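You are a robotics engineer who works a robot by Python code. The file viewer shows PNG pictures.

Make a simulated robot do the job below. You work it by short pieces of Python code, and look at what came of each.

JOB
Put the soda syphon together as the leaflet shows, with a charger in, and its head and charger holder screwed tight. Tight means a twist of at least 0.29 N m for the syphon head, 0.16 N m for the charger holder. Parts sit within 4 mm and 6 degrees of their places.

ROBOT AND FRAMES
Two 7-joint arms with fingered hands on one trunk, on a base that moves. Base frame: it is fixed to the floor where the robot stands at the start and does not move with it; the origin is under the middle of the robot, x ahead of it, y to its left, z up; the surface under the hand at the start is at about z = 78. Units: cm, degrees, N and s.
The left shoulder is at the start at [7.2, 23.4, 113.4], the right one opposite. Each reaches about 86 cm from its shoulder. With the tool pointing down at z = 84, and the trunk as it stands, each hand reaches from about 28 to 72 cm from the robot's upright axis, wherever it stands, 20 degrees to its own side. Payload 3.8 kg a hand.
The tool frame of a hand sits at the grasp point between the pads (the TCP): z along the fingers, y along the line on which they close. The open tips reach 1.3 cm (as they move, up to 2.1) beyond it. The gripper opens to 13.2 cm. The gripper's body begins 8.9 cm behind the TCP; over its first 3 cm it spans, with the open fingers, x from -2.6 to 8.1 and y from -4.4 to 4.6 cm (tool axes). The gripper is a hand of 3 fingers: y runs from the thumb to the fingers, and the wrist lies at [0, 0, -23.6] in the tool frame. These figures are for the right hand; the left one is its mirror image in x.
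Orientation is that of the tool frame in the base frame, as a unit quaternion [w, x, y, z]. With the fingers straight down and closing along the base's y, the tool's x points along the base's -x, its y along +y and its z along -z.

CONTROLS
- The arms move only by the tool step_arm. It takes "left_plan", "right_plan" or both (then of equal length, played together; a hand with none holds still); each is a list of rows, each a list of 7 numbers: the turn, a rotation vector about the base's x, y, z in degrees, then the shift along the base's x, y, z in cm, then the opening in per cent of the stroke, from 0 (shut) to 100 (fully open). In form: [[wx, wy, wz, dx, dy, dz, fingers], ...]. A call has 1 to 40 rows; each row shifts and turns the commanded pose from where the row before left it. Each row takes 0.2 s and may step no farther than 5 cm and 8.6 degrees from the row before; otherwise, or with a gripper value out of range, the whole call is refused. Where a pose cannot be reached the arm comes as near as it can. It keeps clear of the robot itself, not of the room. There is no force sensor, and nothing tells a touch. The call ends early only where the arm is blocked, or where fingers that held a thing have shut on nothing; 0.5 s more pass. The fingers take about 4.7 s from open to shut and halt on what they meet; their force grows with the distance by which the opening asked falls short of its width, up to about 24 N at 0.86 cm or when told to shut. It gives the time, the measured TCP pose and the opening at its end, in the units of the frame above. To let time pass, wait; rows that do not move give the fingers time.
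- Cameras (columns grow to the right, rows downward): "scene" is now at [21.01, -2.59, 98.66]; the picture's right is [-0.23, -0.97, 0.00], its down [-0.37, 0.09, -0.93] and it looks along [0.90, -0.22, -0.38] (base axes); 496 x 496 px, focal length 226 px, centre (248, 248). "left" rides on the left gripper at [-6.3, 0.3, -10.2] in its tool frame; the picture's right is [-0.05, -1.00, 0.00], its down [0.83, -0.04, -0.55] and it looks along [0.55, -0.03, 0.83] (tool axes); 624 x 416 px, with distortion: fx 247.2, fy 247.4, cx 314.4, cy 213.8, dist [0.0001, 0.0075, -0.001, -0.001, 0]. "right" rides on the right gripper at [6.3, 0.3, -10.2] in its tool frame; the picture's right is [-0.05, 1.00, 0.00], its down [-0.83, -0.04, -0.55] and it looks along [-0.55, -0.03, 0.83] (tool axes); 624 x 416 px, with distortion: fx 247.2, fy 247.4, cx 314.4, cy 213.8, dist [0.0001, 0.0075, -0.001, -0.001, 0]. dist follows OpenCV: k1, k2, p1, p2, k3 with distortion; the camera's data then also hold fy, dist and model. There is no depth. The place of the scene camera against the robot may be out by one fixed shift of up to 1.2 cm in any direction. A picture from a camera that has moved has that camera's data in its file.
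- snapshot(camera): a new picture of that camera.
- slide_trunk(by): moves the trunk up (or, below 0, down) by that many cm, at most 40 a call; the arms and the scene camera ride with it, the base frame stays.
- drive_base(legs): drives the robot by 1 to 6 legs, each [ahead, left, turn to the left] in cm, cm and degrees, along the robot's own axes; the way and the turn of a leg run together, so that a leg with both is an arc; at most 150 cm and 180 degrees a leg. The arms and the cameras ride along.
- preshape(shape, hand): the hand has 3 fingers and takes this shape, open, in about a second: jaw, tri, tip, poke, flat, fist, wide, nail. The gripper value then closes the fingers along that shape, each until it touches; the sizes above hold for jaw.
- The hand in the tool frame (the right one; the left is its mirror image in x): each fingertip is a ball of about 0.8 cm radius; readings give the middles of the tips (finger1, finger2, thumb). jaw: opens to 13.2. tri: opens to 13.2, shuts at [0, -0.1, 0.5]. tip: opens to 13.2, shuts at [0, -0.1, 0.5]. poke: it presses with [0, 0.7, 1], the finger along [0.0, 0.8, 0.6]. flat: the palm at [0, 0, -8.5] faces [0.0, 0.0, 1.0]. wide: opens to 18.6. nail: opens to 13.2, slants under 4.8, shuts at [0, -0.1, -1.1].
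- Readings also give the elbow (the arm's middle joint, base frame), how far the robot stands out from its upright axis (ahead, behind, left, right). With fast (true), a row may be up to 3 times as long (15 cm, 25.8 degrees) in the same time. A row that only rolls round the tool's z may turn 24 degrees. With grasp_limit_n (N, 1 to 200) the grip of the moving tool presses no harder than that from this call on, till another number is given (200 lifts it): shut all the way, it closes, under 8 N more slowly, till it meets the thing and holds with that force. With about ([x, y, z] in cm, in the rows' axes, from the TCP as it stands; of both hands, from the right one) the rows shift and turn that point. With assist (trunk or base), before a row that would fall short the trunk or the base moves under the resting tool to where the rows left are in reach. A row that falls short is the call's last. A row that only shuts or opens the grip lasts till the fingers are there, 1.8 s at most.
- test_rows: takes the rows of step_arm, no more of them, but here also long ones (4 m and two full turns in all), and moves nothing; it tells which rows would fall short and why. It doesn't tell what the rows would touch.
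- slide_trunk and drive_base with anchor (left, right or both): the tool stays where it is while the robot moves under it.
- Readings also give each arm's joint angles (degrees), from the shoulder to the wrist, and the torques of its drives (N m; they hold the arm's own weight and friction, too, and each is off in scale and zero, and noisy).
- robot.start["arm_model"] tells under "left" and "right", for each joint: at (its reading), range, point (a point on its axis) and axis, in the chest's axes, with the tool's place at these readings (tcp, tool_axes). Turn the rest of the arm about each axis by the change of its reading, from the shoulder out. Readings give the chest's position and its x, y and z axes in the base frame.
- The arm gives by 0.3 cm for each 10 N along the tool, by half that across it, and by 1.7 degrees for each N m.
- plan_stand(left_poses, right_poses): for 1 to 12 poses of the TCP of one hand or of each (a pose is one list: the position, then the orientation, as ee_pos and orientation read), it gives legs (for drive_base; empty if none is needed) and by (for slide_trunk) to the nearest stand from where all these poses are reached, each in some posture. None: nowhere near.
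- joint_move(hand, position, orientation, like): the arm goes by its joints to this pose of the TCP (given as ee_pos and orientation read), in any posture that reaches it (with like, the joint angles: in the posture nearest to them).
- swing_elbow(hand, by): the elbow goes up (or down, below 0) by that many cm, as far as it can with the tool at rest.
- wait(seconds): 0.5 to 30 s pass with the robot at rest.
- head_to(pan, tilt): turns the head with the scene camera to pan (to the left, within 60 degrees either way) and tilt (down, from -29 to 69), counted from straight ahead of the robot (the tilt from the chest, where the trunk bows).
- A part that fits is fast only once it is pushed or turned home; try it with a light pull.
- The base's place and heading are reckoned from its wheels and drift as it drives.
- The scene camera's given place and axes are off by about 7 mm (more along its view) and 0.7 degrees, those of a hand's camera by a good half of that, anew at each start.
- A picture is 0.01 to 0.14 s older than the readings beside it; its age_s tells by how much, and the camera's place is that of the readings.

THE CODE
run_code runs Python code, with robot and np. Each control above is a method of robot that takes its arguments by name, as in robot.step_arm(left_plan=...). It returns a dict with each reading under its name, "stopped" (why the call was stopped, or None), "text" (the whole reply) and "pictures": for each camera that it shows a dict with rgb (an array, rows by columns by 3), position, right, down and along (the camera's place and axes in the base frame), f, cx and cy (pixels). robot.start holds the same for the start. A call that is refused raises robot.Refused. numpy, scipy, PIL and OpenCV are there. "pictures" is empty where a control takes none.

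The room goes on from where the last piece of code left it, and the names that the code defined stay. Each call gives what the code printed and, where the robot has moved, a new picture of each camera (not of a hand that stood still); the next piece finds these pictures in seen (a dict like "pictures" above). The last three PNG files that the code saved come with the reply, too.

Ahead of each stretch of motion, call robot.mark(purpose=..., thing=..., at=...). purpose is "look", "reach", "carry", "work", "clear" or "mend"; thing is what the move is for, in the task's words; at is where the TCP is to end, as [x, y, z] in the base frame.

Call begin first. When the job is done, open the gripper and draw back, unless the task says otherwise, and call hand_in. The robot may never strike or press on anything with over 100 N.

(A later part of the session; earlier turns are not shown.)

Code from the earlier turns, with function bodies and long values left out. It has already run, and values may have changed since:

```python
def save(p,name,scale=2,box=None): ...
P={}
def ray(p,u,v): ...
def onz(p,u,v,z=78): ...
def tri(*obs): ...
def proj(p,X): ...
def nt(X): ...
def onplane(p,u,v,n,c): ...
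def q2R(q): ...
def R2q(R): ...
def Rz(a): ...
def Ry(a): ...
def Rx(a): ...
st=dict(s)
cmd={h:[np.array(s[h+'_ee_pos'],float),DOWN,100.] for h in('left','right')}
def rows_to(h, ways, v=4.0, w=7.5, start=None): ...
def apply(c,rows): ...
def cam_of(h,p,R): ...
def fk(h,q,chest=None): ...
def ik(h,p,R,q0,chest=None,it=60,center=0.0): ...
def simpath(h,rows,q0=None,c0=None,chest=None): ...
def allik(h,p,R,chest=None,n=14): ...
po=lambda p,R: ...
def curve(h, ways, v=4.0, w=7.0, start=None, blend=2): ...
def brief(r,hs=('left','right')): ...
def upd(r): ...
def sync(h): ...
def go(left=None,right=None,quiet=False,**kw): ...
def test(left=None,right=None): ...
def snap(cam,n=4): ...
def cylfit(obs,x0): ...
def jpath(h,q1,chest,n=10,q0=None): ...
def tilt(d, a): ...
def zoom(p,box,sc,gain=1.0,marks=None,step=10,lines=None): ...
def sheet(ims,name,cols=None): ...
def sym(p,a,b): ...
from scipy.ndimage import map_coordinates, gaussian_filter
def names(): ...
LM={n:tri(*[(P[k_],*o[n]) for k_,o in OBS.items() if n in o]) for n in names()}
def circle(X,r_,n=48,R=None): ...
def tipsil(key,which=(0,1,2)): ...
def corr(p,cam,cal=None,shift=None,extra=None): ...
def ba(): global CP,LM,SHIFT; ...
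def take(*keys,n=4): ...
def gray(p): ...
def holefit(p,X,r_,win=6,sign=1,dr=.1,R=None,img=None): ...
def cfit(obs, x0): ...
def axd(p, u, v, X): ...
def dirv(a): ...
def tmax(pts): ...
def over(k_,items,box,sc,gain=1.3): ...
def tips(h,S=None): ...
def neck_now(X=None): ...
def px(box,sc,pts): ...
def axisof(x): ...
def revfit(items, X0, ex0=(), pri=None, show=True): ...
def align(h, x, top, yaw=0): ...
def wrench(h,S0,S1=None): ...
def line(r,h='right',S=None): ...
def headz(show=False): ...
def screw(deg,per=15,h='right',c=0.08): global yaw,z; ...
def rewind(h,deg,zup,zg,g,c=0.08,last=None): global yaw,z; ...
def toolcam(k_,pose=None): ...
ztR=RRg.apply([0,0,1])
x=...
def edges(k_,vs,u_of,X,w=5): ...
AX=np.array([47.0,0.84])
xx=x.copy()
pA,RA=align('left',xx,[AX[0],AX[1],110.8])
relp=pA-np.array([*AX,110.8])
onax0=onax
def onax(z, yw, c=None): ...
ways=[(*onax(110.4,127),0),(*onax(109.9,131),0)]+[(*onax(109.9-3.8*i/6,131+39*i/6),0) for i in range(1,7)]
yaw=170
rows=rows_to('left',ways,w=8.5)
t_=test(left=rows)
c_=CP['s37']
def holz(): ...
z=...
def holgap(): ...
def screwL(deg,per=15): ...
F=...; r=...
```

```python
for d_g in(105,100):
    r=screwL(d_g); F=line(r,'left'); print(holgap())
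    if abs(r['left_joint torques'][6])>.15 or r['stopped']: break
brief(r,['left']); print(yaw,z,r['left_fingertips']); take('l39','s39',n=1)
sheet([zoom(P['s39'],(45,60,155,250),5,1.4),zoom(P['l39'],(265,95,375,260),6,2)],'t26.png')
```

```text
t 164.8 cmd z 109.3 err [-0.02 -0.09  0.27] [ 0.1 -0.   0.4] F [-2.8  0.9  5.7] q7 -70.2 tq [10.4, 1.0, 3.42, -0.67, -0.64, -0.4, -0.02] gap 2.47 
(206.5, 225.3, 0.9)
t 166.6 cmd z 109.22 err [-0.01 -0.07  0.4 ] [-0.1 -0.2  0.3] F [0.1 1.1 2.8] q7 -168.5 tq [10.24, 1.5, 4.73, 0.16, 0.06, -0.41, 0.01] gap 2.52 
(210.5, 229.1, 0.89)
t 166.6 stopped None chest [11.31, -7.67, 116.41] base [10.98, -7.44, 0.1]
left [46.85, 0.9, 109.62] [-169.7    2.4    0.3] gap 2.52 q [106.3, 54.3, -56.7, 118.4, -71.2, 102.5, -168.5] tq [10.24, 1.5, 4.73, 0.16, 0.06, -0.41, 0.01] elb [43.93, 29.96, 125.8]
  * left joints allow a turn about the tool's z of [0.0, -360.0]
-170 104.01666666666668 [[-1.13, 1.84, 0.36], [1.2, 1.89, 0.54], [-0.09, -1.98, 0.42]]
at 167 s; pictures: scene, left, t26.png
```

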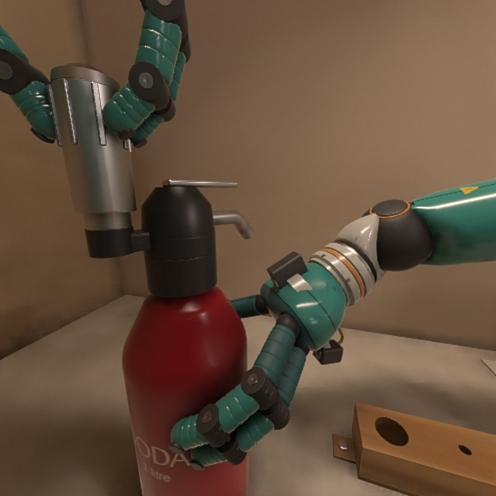

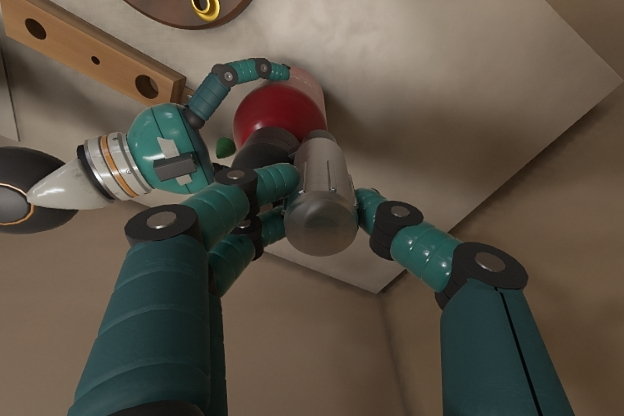

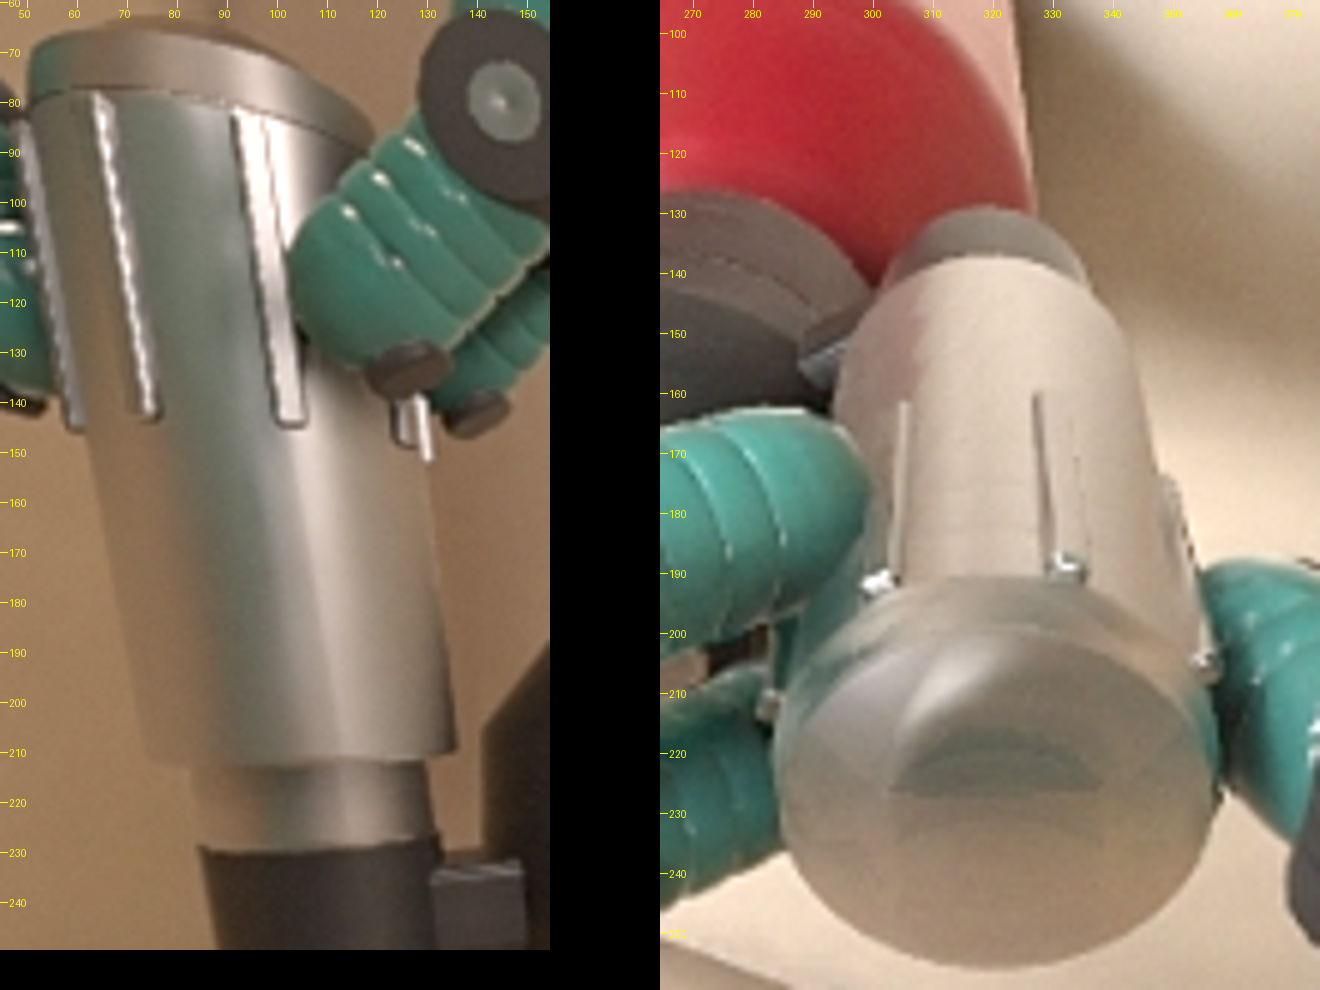

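```python
onax=onax0; AX=np.array([46.95,0.87]); PITCH=0.2; CL=0.14
def holgap():
    p=snap('scene',2); a=p['rgb'].astype(float); g=a[:,108:116].mean((1,2)); d=np.diff(g)
    ring=221+np.argmin(d[221:236]); w=-d[ring-1:ring+2]; ringf=ring+.5+(w@[-1,0,1])/w.sum()
    d2=np.linalg.norm(np.diff(a[:,70:84].mean(1),axis=0),axis=1); m=55+np.argmax(d2[55:100]>8); m=m+np.argmax(d2[m:m+3]); w=d2[m-1:m+2]; top=m+.5+(w@[-1,0,1])/w.sum()
    c=corr(p,'scene'); zt_=axd(c,77,top,AX-1.5*dirv(30)[:2])[1]; zr=axd(c,112,ringf,AX-1.2*dirv(30)[:2])[1]
    return round(float(top),1),round(float(ringf),1),round(zt_-zr,2)
def screwL(deg,per=15): return screw(deg,per,h='left',c=CL)
def rewindL(deg,zg):
    global yaw,z
    ways=[(None,None,34),(*onax(zg,yaw+6,CL),36)]; n=int(np.ceil((deg-6)/23.5))
    ways+=[(*onax(zg,yaw+6+(deg-6)*i/n,CL),36) for i in range(1,n+1)]+[(None,None,0)]
    yaw+=deg; z=zg
    return go(left=rows_to('left',ways,w=24),quiet=True)
print(holgap())
r=rewindL(335,109.45); S0=dict(st); line(r,'left'); print(holgap(),r['left_fingertips'])
z-=0.05
if not r['stopped']:
    for d_g in(75,75,75,60,50):
        r=screwL(d_g); F=line(r,'left')
        if r['left_joint torques'][6]<-.1 or r['stopped']: break
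print(holgap(),yaw,z)
```

```text
(62.7, 229.1, 7.81)
t 172.7 cmd z 109.45 err [ 0.08 -0.33 -0.02] [ 0.   0.1 -0.2] F [-0. -0. -0.] q7 148.0 tq [10.8, 0.75, 4.75, -1.85, 0.22, -0.06, 0.01] gap 2.45 
(59.8, 226.6, 7.79) [[-1.23, 1.76, 0.45], [1.2, 1.89, 0.54], [-0.08, -2.12, 0.24]]
t 174.1 cmd z 109.36 err [ 0.01 -0.11  0.11] [-0.1  0.1  0.2] F [-1.1  0.7 -2.6] q7 78.8 tq [11.93, 0.35, 5.89, -2.27, -0.03, -0.27, 0.0] gap 2.45 
t 175.6 cmd z 109.32 err [ 0.13 -0.02  0.05] [-0.1  0.1  0.1] F [-1.4  0.9 -2.3] q7 7.6 tq [12.32, 0.14, 5.83, -1.76, -0.12, -0.3, -0.02] gap 2.45 
t 177.0 cmd z 109.28 err [ 0.02 -0.04  0.05] [-0.  -0.3 -0. ] F [-1.   1.  -0.7] q7 -63.7 tq [11.71, 0.8, 5.36, -0.9, -0.05, -0.31, 0.09] gap 2.45 
t 178.3 cmd z 109.24 err [ 0.14 -0.04  0.05] [-0.1 -0.1  0. ] F [-0.8 -0.1 -4.8] q7 -121.8 tq [12.15, 1.76, 6.58, -1.51, 0.0, -0.06, 0.0] gap 2.45 
t 179.4 cmd z 109.21 err [ 0.07 -0.13  0.02] [0.1 0.1 0.2] F [-1.7  0.1 -2.1] q7 -170.1 tq [11.5, 2.01, 5.8, -0.84, -0.2, -0.1, 0.03] gap 2.45 
(63.8, 225.7, 7.58) -170 109.21388888888889
at 179 s; pictures: scene, left
```

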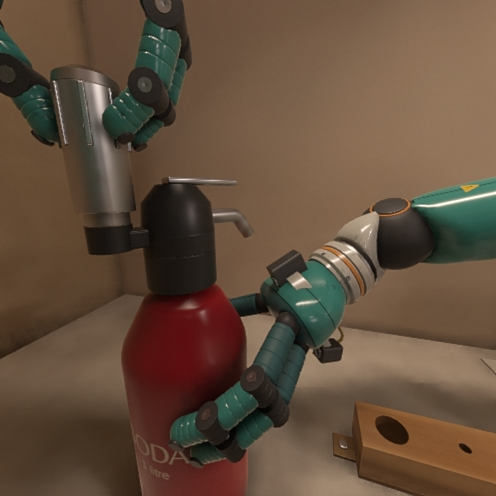

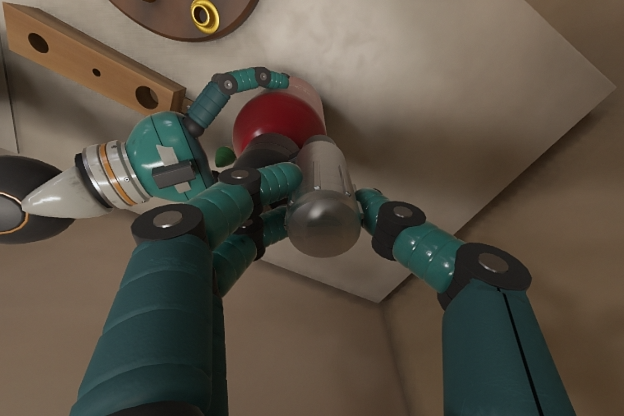

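```python
def ribs():
    a=snap('left',1)['rgb'].astype(float).mean(2)[166:186,303:345].mean(0); return a-gaussian_filter(a,3)
def slip(a,b):
    x_=np.arange(len(a)); ss=np.arange(-8,8.1,.25); return float(ss[np.argmax([a@np.interp(x_+s_,x_,b,0,0) for s_ in ss])])
def rewindL(deg,zg,**kw):
    global yaw,z
    ways=[(None,None,34),(*onax(zg,yaw+6,CL),36)]; n=int(np.ceil((deg-6)/23.5))
    ways+=[(*onax(zg,yaw+6+(deg-6)*i/n,CL),36) for i in range(1,n+1)]+[(None,None,0)]
    yaw+=deg; z=zg
    return go(left=rows_to('left',ways,w=24),quiet=True,**kw)
def stroke(chunks):
    global r
    a=ribs()
    for d_g in chunks:
        r=screwL(d_g); F=line(r,'left'); b=ribs(); sl=slip(a,b); print('   slip px',sl,'corr',round(np.corrcoef(a,b)[0,1],2)); a=b
        if r['left_joint torques'][6]<-.09 or abs(sl)>1.5 or r['stopped']: return True
    return False
PITCH=0.22
r=rewindL(348,109.25,grasp_limit_n=11); S0=dict(st); line(r,'left'); z-=.03
hit=stroke((75,60,60,45,45,33,30)) if not r['stopped'] else None
print(hit,holgap(),yaw,z)
```

```text
t 185.9 cmd z 109.25 err [ 0.06 -0.16 -0.01] [-0.  -0.1  0.2] F [-0. -0. -0.] q7 160.4 tq [10.63, 0.07, 4.45, -2.46, 0.18, -0.11, 0.03] gap 2.43 
t 187.4 cmd z 109.17 err [ 0.   -0.14  0.11] [-0.1  0.1  0.1] F [ 0.   2.2 -0.6] q7 91.2 tq [11.0, -0.23, 5.72, -1.84, 0.25, -0.62, 0.13] gap 2.42 
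   slip px 0.0 corr 0.75
t 188.6 cmd z 109.14 err [-0.02 -0.14  0.1 ] [0.2 0.1 0.2] F [-0.   1.2 -2.8] q7 34.5 tq [11.32, 0.27, 6.24, -1.89, 0.18, -0.39, 0.07] gap 2.42 
   slip px 0.0 corr 0.8
t 189.9 cmd z 109.1 err [ 0.15 -0.03  0.06] [-0.1 -0.1 -0. ] F [-0.6  1.8 -3.4] q7 -22.6 tq [11.85, 0.75, 6.27, -1.83, 0.05, -0.55, 0.03] gap 2.42 
   slip px 0.0 corr 0.61
t 190.8 cmd z 109.07 err [ 0.11 -0.13  0.08] [-0.2 -0.3  0.2] F [ 0.2  1.4 -5.4] q7 -65.4 tq [12.92, 0.98, 6.68, -1.23, 0.18, -0.46, 0.13] gap 2.37 
   slip px 3.0 corr -0.45
True (81.7, 229.7, 7.04) -62 109.07333333333334
at 191 s; pictures: scene, left
```

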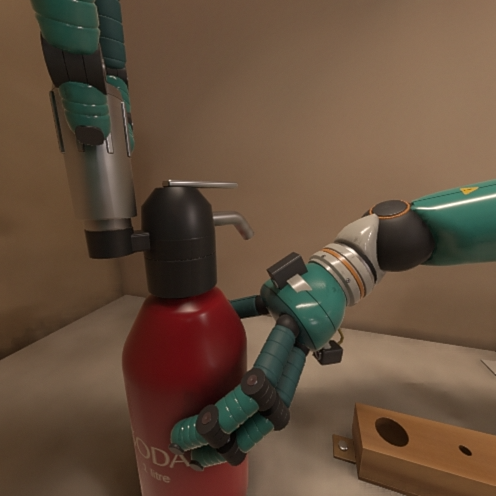

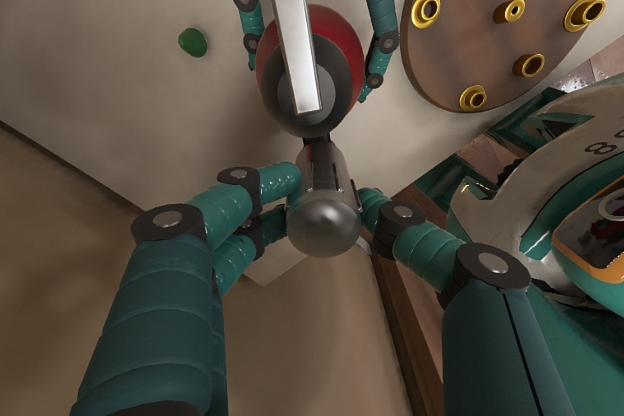

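```python
def stroke(chunks,name,per=15,thr=-.07):
    global r
    ims=[zoom(snap('left',1),(280,140,370,230),3,2.2,step=0)]; hit=False
    for d_g in chunks:
        r=screwL(d_g,per); F=line(r,'left'); ims.append(zoom(r['pictures'].get('left') or snap('left',1),(280,140,370,230),3,2.2,step=0))
        if r['left_joint torques'][6]<thr or r['stopped']: hit=True; break
    ims.append(zoom(snap('scene',1),(85,195,139,249),5,1.4)); sheet(ims,name,5); return hit
z-=.05
print(stroke((40,35,33),'t27.png'),yaw,z,holgap())
```

```text
t 191.9 cmd z 109.0 err [ 0.05 -0.16  0.1 ] [-0.3 -0.1 -0.2] F [ 0.8  0.7 -2.7] q7 -104.2 tq [11.3, 0.34, 5.96, -1.14, 0.32, -0.27, 0.0] gap 2.38 
t 192.8 cmd z 108.98 err [ 0.05 -0.07  0.12] [-0.   0.1  0.1] F [-2.2  0.4 -1.5] q7 -137.9 tq [11.64, 1.58, 5.34, -0.94, -0.38, -0.23, 0.04] gap 2.38 
t 193.7 cmd z 108.96 err [ 0.05 -0.1   0.17] [-0.2 -0.  -0.1] F [-0.8 -2.7 -1.1] q7 -170.2 tq [10.97, 1.59, 4.75, -0.98, -0.05, 0.53, 0.01] gap 2.38 
False -170 108.95733333333334 (70.9, 228.3, 7.43)
at 194 s; pictures: scene, left, t27.png
```

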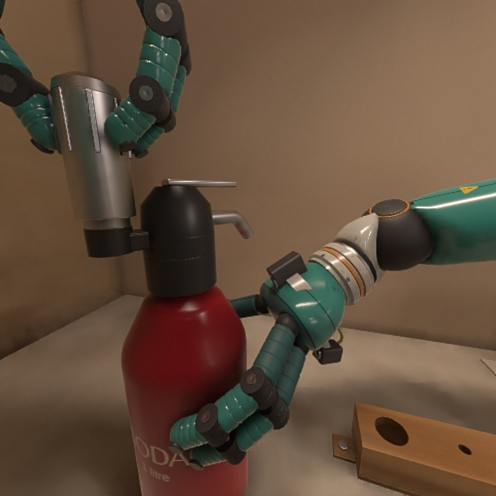

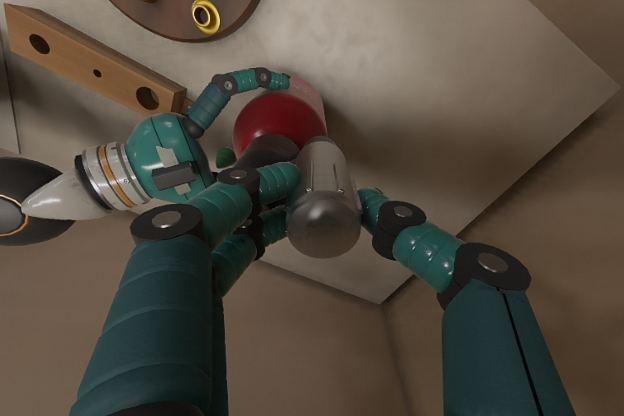

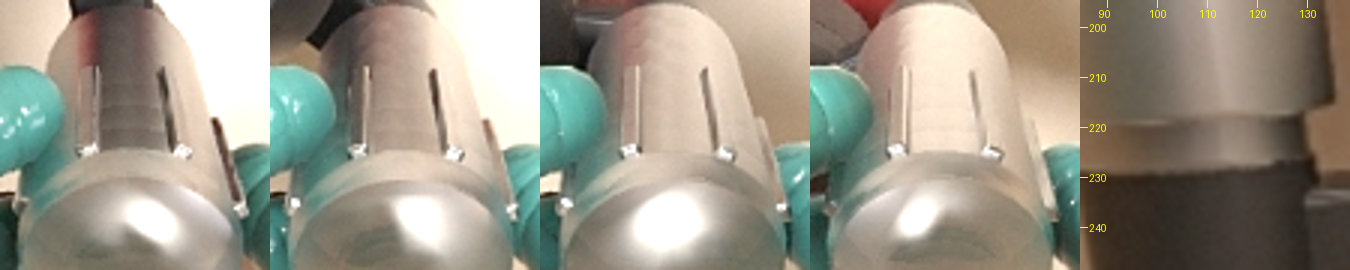

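```python
r=rewindL(348,109.0); S0=dict(st); line(r,'left'); z-=.04; PITCH=0.2
hit=stroke((30,30,30,30,35,35,40,40,40,38),'t28.png') if not r['stopped'] else None
print(hit,yaw,z)
```

```text
t 200.0 cmd z 109.0 err [-0.04 -0.19 -0.16] [0.  0.  0.1] F [-0. -0. -0.] q7 160.8 tq [10.81, 0.56, 4.86, -2.21, 0.28, -0.32, 0.09] gap 2.45 
t 200.8 cmd z 108.94 err [ 0.12 -0.02 -0.02] [-0.  -0.   0.2] F [ 0.3 -1.8 -2. ] q7 133.5 tq [10.94, 0.43, 5.23, -2.47, 0.24, 0.13, -0.01] gap 2.46 
t 201.6 cmd z 108.93 err [ 0.12 -0.17 -0.02] [-0.   0.2  0.2] F [-0.1 -2.1 -2.3] q7 105.2 tq [11.29, 0.72, 5.59, -1.75, 0.11, 0.17, 0.05] gap 2.46 
t 202.3 cmd z 108.91 err [ 0.14 -0.1  -0.12] [-0.  -0.   0.1] F [-0.4 -2.8 -2.3] q7 77.4 tq [11.32, 0.13, 5.57, -1.81, 0.03, 0.33, -0.04] gap 2.46 
t 203.1 cmd z 108.89 err [ 0.03 -0.15 -0.11] [-0.   0.  -0.1] F [-0.2 -1.1 -3.4] q7 49.0 tq [12.22, 0.72, 6.26, -1.21, 0.13, -0.07, 0.16] gap 2.45 
t 204.1 cmd z 108.87 err [ 0.06 -0.16 -0.12] [ 0.  -0.1 -0.2] F [-0.4 -1.2 -3.5] q7 15.8 tq [12.04, 0.76, 6.19, -1.54, 0.1, -0.03, 0.07] gap 2.45 
t 205.1 cmd z 108.85 err [-0.08 -0.03  0.01] [-0.  -0.1 -0. ] F [ 0.5 -1.  -3.2] q7 -17.3 tq [11.79, 0.65, 6.09, -1.5, 0.33, -0.07, -0.01] gap 2.45 
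t 206.0 cmd z 108.83 err [-0.06 -0.08 -0.02] [-0.2 -0.1  0. ] F [-0.8 -0.6 -4.3] q7 -55.7 tq [12.21, 0.81, 6.84, -1.15, 0.01, -0.17, 0.01] gap 2.45 
t 207.0 cmd z 108.81 err [ 0.06 -0.15 -0.13] [-0.2  0.1 -0.1] F [-0.9  0.1 -3.7] q7 -94.3 tq [12.72, 0.77, 6.33, -1.08, 0.02, -0.34, 0.03] gap 2.45 
t 208.0 cmd z 108.79 err [ 0.09 -0.08 -0.08] [-0.3  0.   0.3] F [-0.9  0.4 -4.4] q7 -132.9 tq [13.11, 1.31, 6.22, -1.4, 0.02, -0.42, -0.05] gap 2.45 
t 209.0 cmd z 108.77 err [ 0.04 -0.17 -0.14] [-0.   0.1 -0. ] F [-0.6  0.5 -5. ] q7 -170.1 tq [12.72, 1.11, 6.86, -0.91, 0.08, -0.44, 0.02] gap 2.45 
False -170 108.76666666666665
at 209 s; pictures: scene, left, t28.png
```

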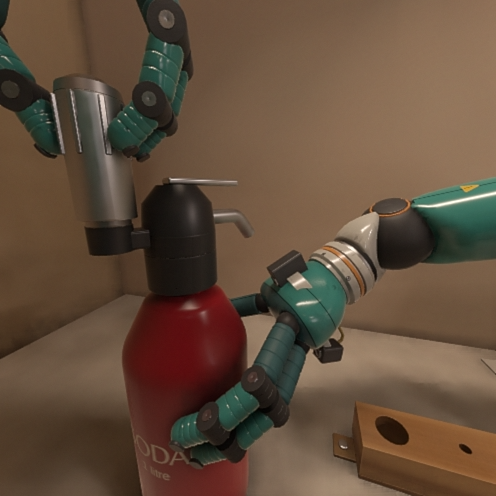

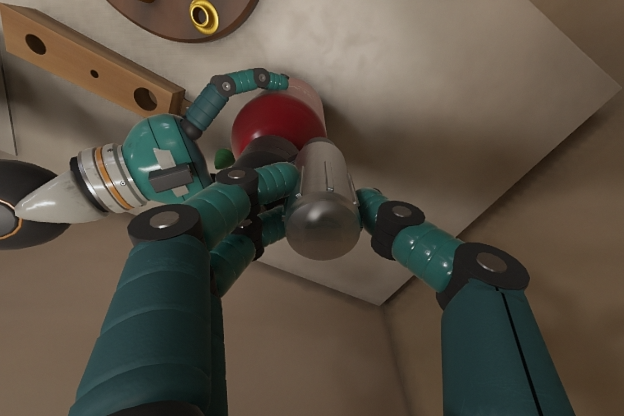

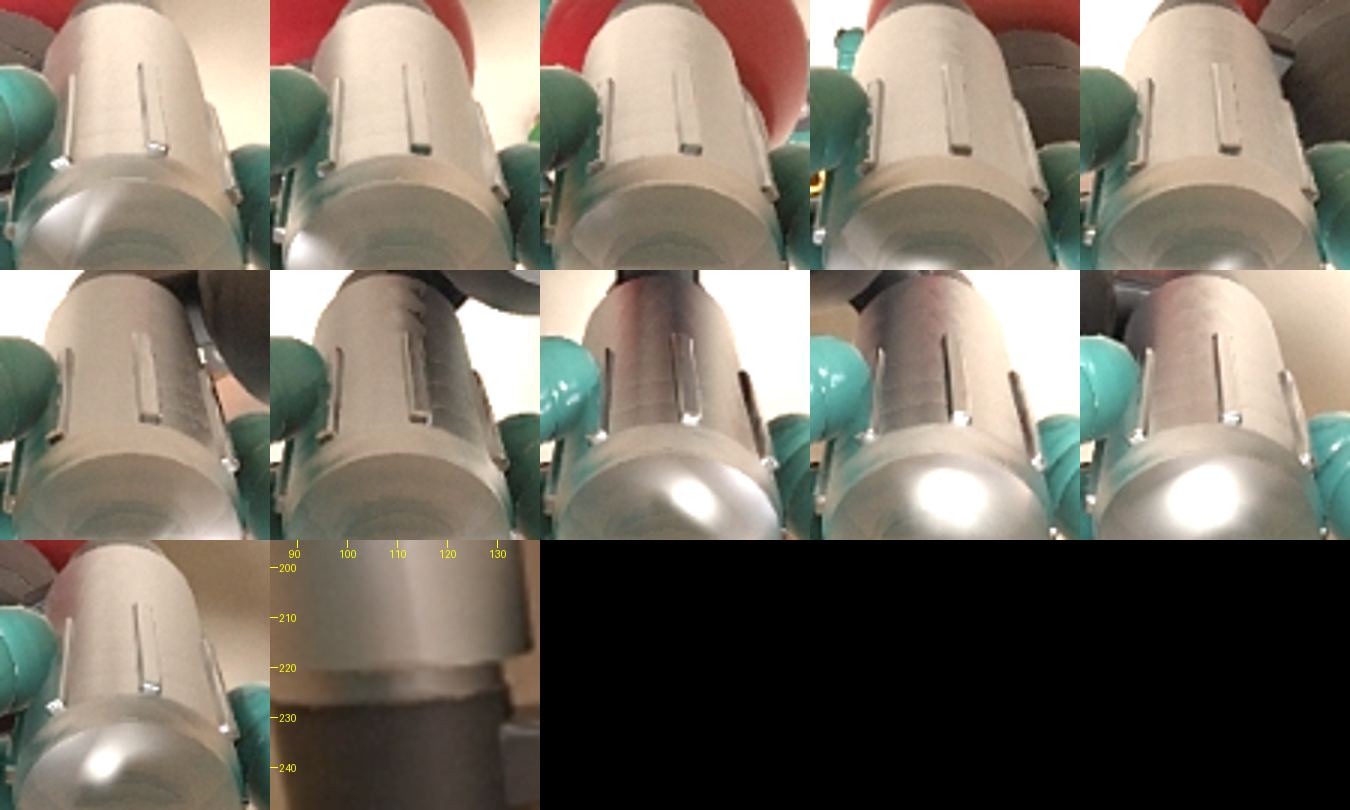

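```python
r=rewindL(348,108.85); S0=dict(st); line(r,'left'); z-=.08; PITCH=0.24
hit=stroke((40,40,40,40,40,40,36,36,36),'t29.png',thr=-.09) if not r['stopped'] else None
print(hit,yaw,z)
```

```text
t 215.1 cmd z 108.85 err [-0.   -0.19 -0.21] [ 0.2 -0.1  0.2] F [-0. -0. -0.] q7 161.5 tq [10.91, 0.64, 5.1, -2.03, 0.24, -0.56, 0.08] gap 2.48 
t 216.1 cmd z 108.74 err [-0.05 -0.05 -0.08] [-0.1 -0.2  0.1] F [-0.7 -0.1 -1.7] q7 124.3 tq [11.38, 0.28, 5.93, -2.22, 0.06, -0.56, 0.01] gap 2.46 
t 217.6 cmd z 108.72 err [-0.08 -0.01 -0.08] [-0.2 -0.1  0.3] F [ 1.4 -3.4 -2.9] q7 87.5 tq [12.16, 0.55, 5.13, -1.47, 0.38, 0.31, 0.0] gap 2.45 
t 218.7 cmd z 108.69 err [-0.13 -0.17 -0.04] [-0.1 -0.1  0.4] F [-0.1 -4.6 -3.3] q7 49.9 tq [12.58, 1.42, 5.15, -1.17, 0.0, 0.51, -0.11] gap 2.4 
True 58 108.68999999999998
at 219 s; pictures: scene, left, t29.png
```

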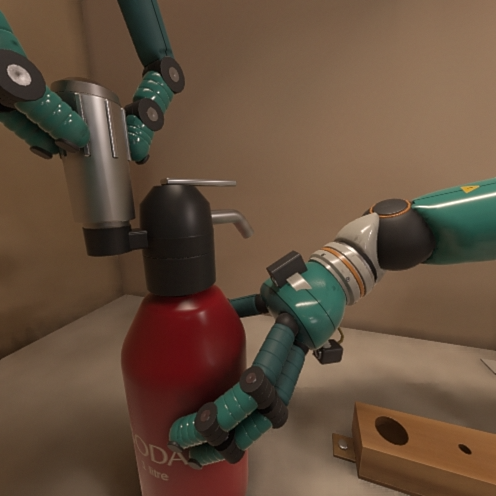

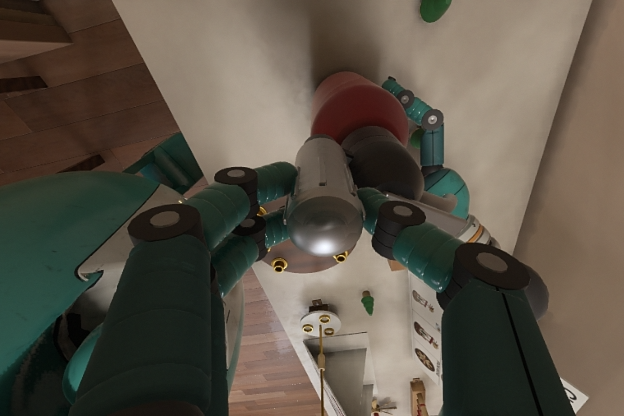

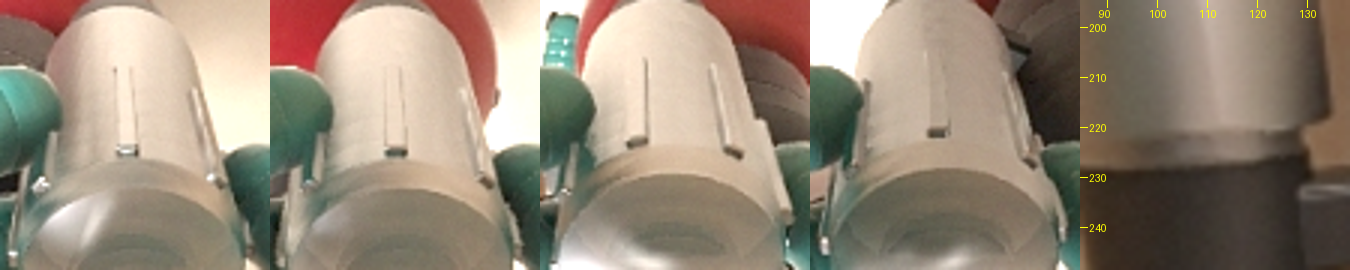

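```python
r=go(left=[[0,0,0,0,0,0,0]],quiet=True,grasp_limit_n=200); line(r,'left'); print(r['left_fingertips'],r['right_joint torques'])
PITCH=0.1; ims=[zoom(snap('left',1),(275,130,375,260),3,2.2,step=0)]; ims2=[zoom(snap('scene',1),(50,110,150,240),3,1.5,step=0)]
for i in range(3):
    r=screwL(8,8); F=line(r,'left'); print('   right',r['right_joint torques'])
    ims.append(zoom(snap('left',1),(275,130,375,260),3,2.2,step=0)); ims2.append(zoom(snap('scene',1),(50,110,150,240),3,1.5,step=0))
    if r['left_joint torques'][6]<-.24: break
sheet(ims+ims2,'t30.png',len(ims))
```

```text
t 219.1 cmd z 108.69 err [-0.12 -0.14 -0.06] [-0.1 -0.1  0.7] F [-0.4 -4.5 -3. ] q7 50.0 tq [11.59, 1.15, 5.25, -1.96, -0.04, 0.5, -0.07] gap 2.38 
[[-1.21, 1.98, 0.52], [1.24, 1.66, 0.36], [0.02, -2.05, 0.46]] [15.53, 4.92, 5.72, 1.37, 0.2, 0.16, -0.06]
t 219.7 cmd z 108.69 err [-0.14 -0.15 -0.07] [0.  0.  0.7] F [-1.1 -4.9 -2.4] q7 42.4 tq [11.37, 0.34, 5.48, -1.66, -0.24, 0.59, -0.41] gap 2.4 
   right [14.65, 5.48, 5.47, 1.67, 0.09, 0.13, -0.09]
at 220 s; pictures: scene, left, t30.png
```

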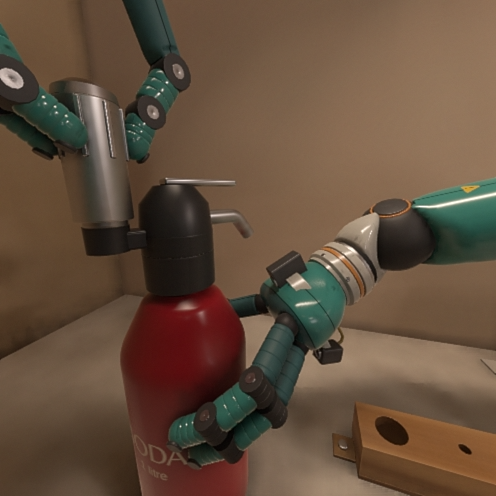

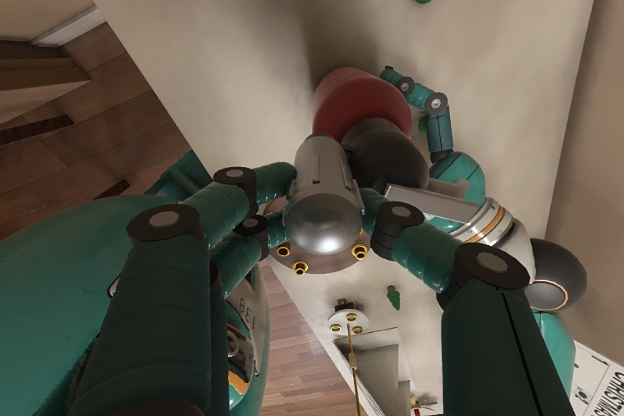

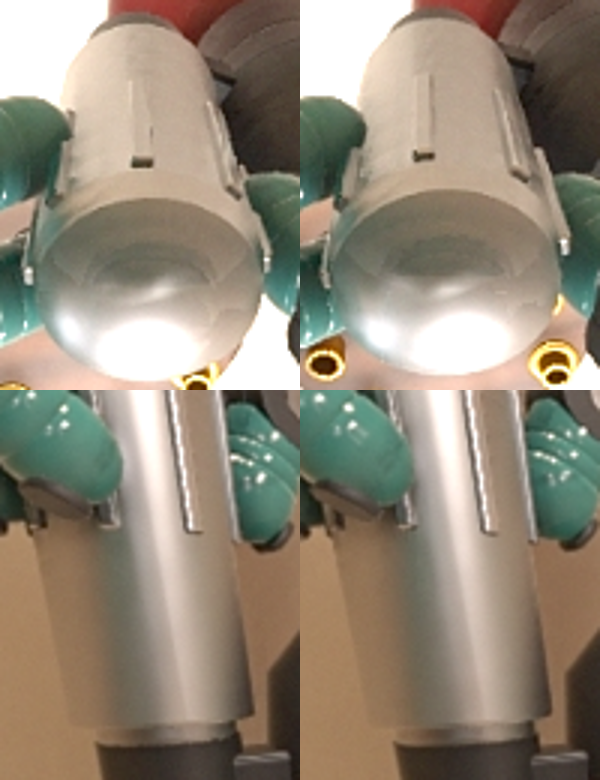

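```python
for i in range(3):
    r=upd(robot.wait(seconds=0.5)); line(r,'left'); print('   right',r['right_joint torques'],r['left_fingertips'])
take('l40','s40',n=2)
sheet([zoom(P['s40'],(20,50,170,260),4,1.5),zoom(P['l40'],(245,115,405,275),6,2.2)],'t31.png')
```

```text
t 220.2 cmd z 108.69 err [-0.14 -0.17 -0.07] [-0.   0.1  0.9] F [-1.1 -4.7 -3.2] q7 42.5 tq [12.51, 0.94, 5.35, -1.26, -0.24, 0.53, -0.29] gap 2.4 
   right [14.82, 5.62, 5.32, 1.28, 0.06, 0.27, -0.14] [[-1.21, 2.04, 0.53], [1.16, 1.63, 0.36], [-0.09, -1.99, 0.29]]
t 220.7 cmd z 108.69 err [-0.14 -0.18 -0.08] [-0.   0.1  0.9] F [-1.  -5.  -1.7] q7 42.6 tq [11.72, 1.28, 4.72, -1.37, -0.2, 0.58, -0.36] gap 2.43 
   right [14.97, 5.15, 5.48, 1.37, 0.03, 0.24, -0.15] [[-1.21, 2.04, 0.53], [1.16, 1.63, 0.36], [-0.09, -1.99, 0.29]]
t 221.2 cmd z 108.69 err [-0.14 -0.17 -0.08] [-0.2  0.1  1.1] F [-0.9 -4.9 -2.5] q7 42.6 tq [11.73, 1.42, 5.23, -1.25, -0.2, 0.57, -0.36] gap 2.43 
   right [14.98, 5.05, 5.29, 1.11, 0.03, 0.22, -0.14] [[-1.21, 2.04, 0.53], [1.16, 1.63, 0.36], [-0.09, -1.99, 0.29]]
at 221 s; pictures: scene, t31.png
```

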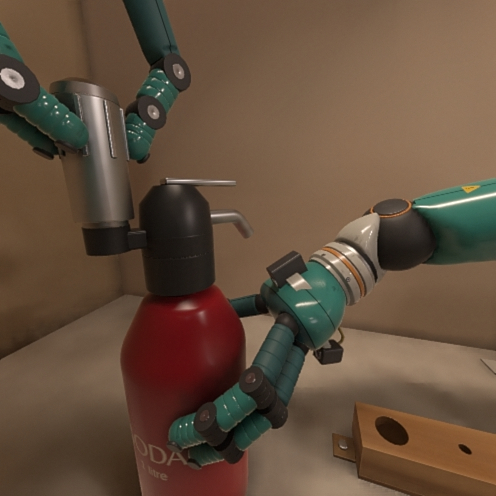

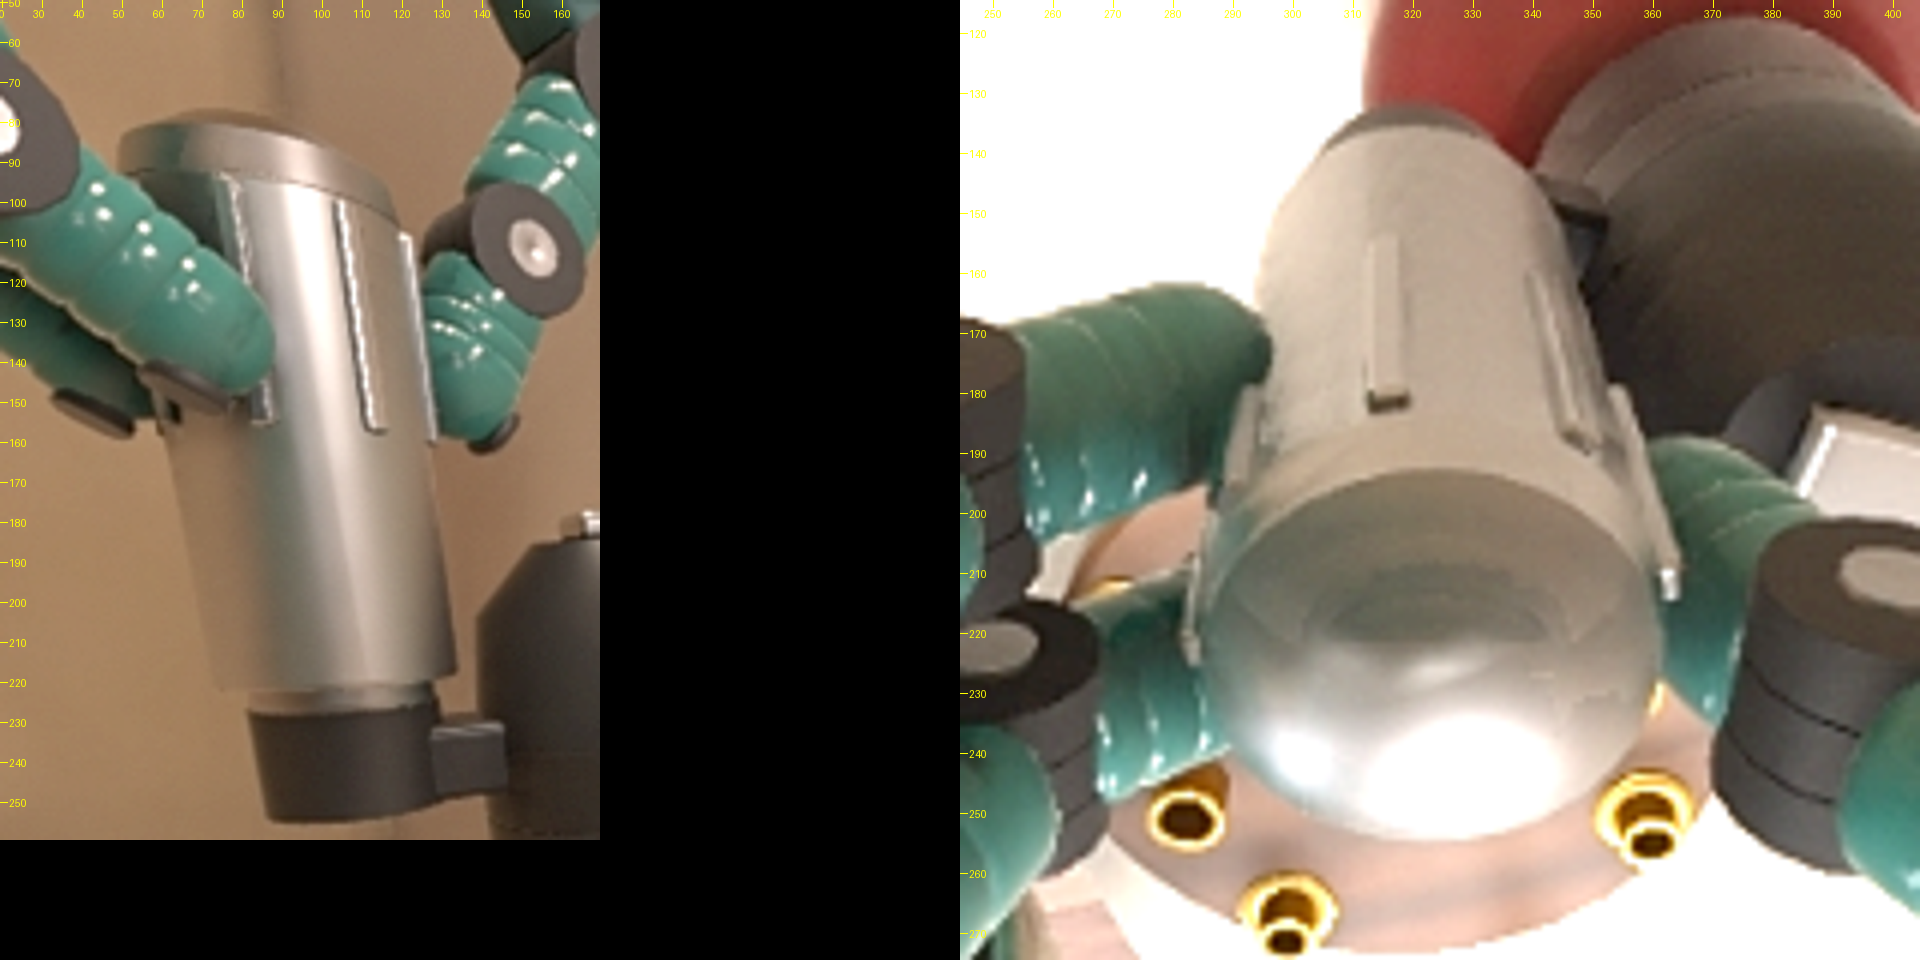

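```python
pl,Rl_,_=cmd['left']; pr=cmd['right'][0]
L1=[[0,0,0,0,0,0,42]]; R1=[[0,0,0,0,0,0,0]]
L2=[[0,0,0,0,0,0.65,42+i] for i in range(10)]; R2=[[0,0,0,0,0,0,97]]*10
c2=apply(cmd['left'],L1+L2)
L3=curve('left',[([52,18,114],Rz(30)*Rl_,55)],v=2,start=c2)
R3=curve('right',[(pr-10*ztR,None,97),(pr-14*ztR+[0,-3,4],None,97)],v=1.6,start=[pr,cmd['right'][1],97])
t_=test(left=L1+L2+L3,right=R1+R2+R3); print(t_[:150]); tm=max(tmax(o[2]) for o in simpath('left',L2+L3)); print(tm,simpath('right',R3)[-1][2][3])
if t_.startswith('every') and tm<47.5:
    robot.mark(purpose="clear",thing="charger holder and syphon bottle",at=[52,18,114])
    r=go(left=L1+L2,right=R1+R2)
    if r['right_finger_gap']>12 and not r['stopped']: r=go(left=L3,right=R3)
```

```text
every row is in reach
left fingertips at the last pose, as now bent (base frame): [[50.2, 19.4, 113.4], [50.2, 17.0, 113.5], [54.0, 17.5, 113.6]]
righ
48.17851068087597 [ 38.01 -55.   115.87]
at 221 s; pictures: scene
```

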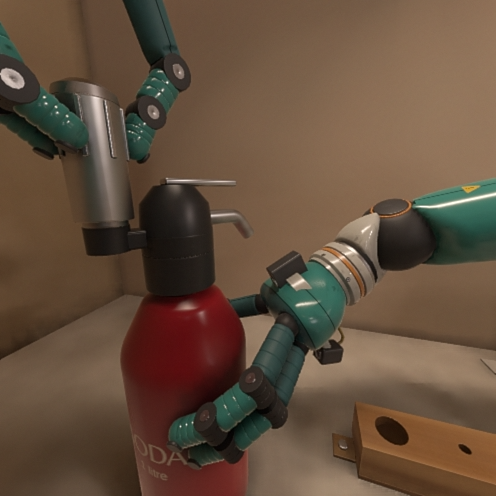

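```python
L3=curve('left',[([54,13,119],None,70)],v=2,start=c2)
t_=test(left=L1+L2+L3,right=R1+R2+R3); print(t_[:150]); tm=max(tmax(o[2]) for o in simpath('left',L2+L3)); print(tm)
if t_.startswith('every') and tm<47.5:
    robot.mark(purpose="clear",thing="charger holder and syphon bottle",at=[54,13,119])
    r=go(left=L1+L2,right=R1+R2)
    if r['right_finger_gap']>12 and not r['stopped']: r=go(left=L3,right=R3)
```

```text
every row is in reach
left fingertips at the last pose, as now bent (base frame): [[53.2, 15.2, 118.4], [52.0, 13.0, 118.5], [55.6, 11.6, 118.7]]
righ
44.47460040614122
left err [ 0.01 -0.09 -0.04] [-0.2   0.16  0.16]
right err [-0.03 -0.04  0.29] [ 0.26  0.03 -0.05]
t 224.8 stopped None chest [11.32, -7.56, 116.41] base [10.98, -7.43, 0.1]
left [47.07, 0.69, 115.15] [50.2  0.3 -0. ] gap 6.63 q [132.8, 60.4, -82.9, 110.7, -54.6, 90.3, 38.4] tq [11.89, 0.28, 5.43, -2.09, 0.17, -0.03, 0.05] elb [38.57, 29.28, 136.88]
right [49.95, -2.67, 89.88] [110.1 -62.3  -0.1] gap 12.69 q [77.2, 49.1, -78.4, 97.1, -39.7, 42.8, 8.1] tq [16.17, 4.89, 6.22, 1.91, 0.55, -0.18, 0.09] elb [42.36, -47.18, 109.4]
  * left joints allow a turn about the tool's z of [220.0, -160.0]
  * right joints allow a turn about the tool's z of [230.0, -200.0]
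left err [-0.1  -0.06  0.04] [-0.05  0.1   0.16]
right err [-0.04  0.03  0.21] [-0.06 -0.01  0.25]
t 227.9 stopped None chest [11.34, -7.55, 116.36] base [10.98, -7.43, 0.1]
left [53.9, 12.94, 119.04] [50.2  0.1  0. ] gap 9.09 q [130.3, 72.5, -84.2, 97.7, -58.3, 101.9, 15.6] tq [11.44, -0.35, 5.84, -1.4, 0.17, -0.11, 0.11] elb [35.62, 35.12, 135.0]
right [54.17, -17.21, 100.38] [110.2 -61.9   0. ] gap 12.69 q [79.5, 69.0, -69.7, 95.0, -28.6, 65.3, 3.1] tq [14.34, 6.41, 6.65, 0.05, 0.81, -0.02, 0.02] elb [37.71, -54.89, 116.23]
  * left joints allow a turn about the tool's z of [190.0, -180.0]
  * right joints allow a turn about the tool's z of [210.0, -200.0]
at 228 s; pictures: scene, right, left
```

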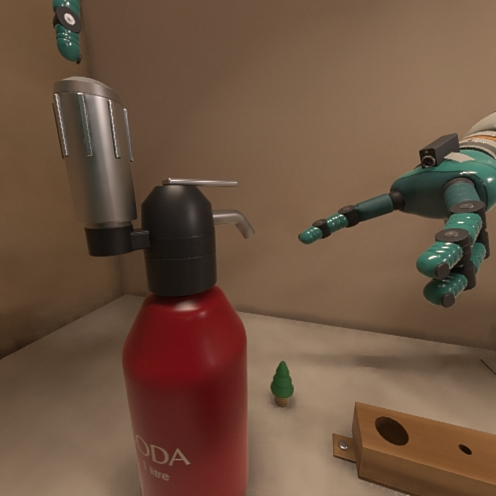

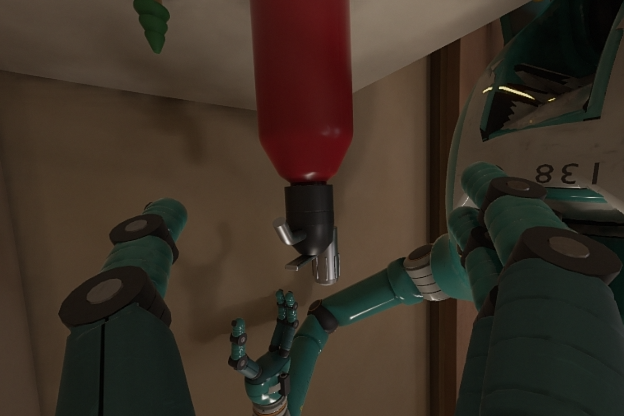

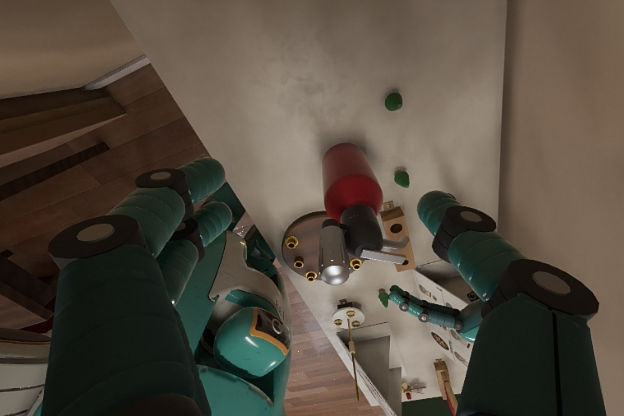

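```python
take('s41','l41',n=2); c_=CP['s41']
print('bottle',cylfit([(c_,122.7,365),(c_,141,485),(c_,247,350),(c_,248.3,480)]+[(CP['l41'],*p) for p in((323,165),(324.5,200),(368,160),(379,183))],[50,-2.5,4.87])[0])
sheet([zoom(P[k_],(40,60,270,320),2,1.5,step=0) for k_ in('s29','s40','s41')],'u1.png')
over('l41',[[LM[n] for n in 'ACFG'],LM['tree1'],[64.1,3.4,84.27],[23.57,-45.6,104.6]],(260,70,500,400),3,1.6).save('u2.png')
```

```text
bottle [50.22 -2.45  4.86]
at 228 s; pictures: u1.png, u2.png
```

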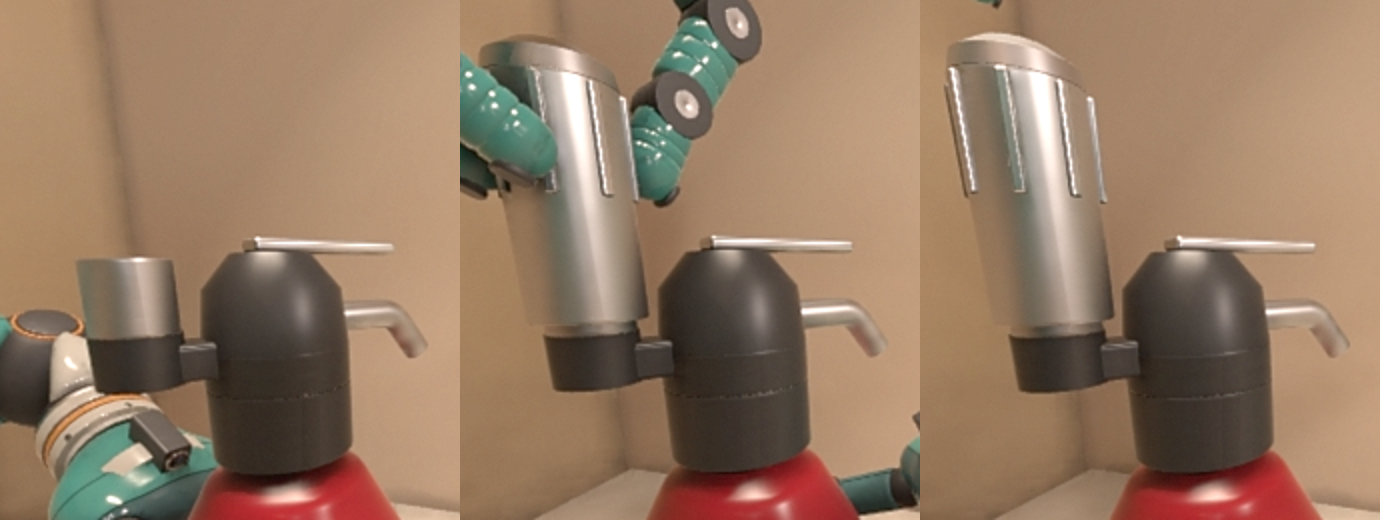

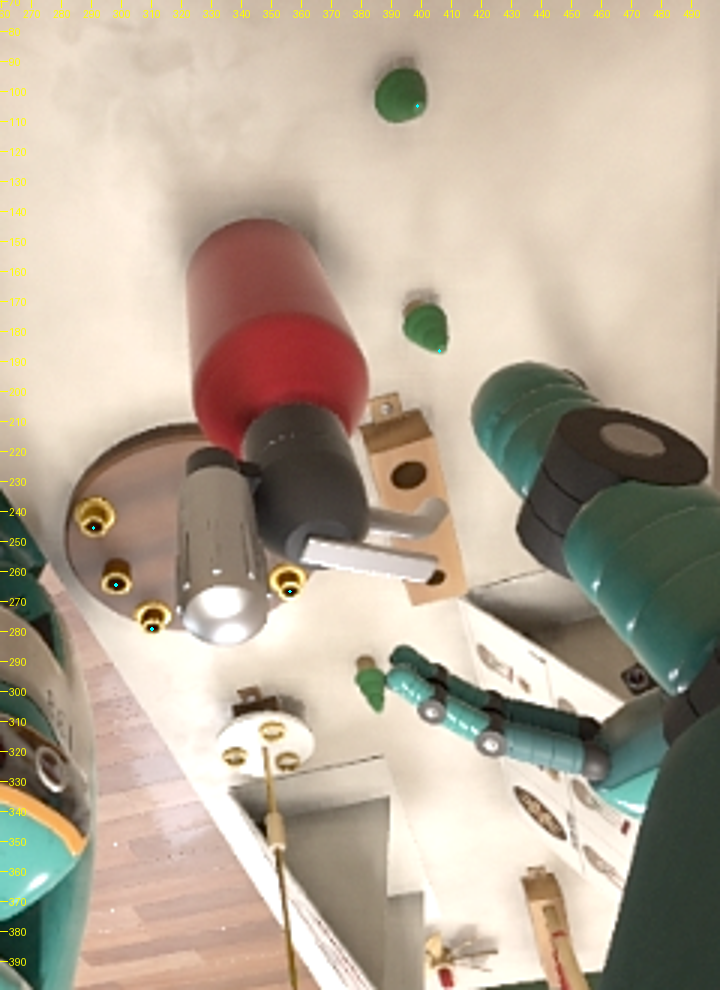

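Request:
hand_in()

```text
Handed in.
```

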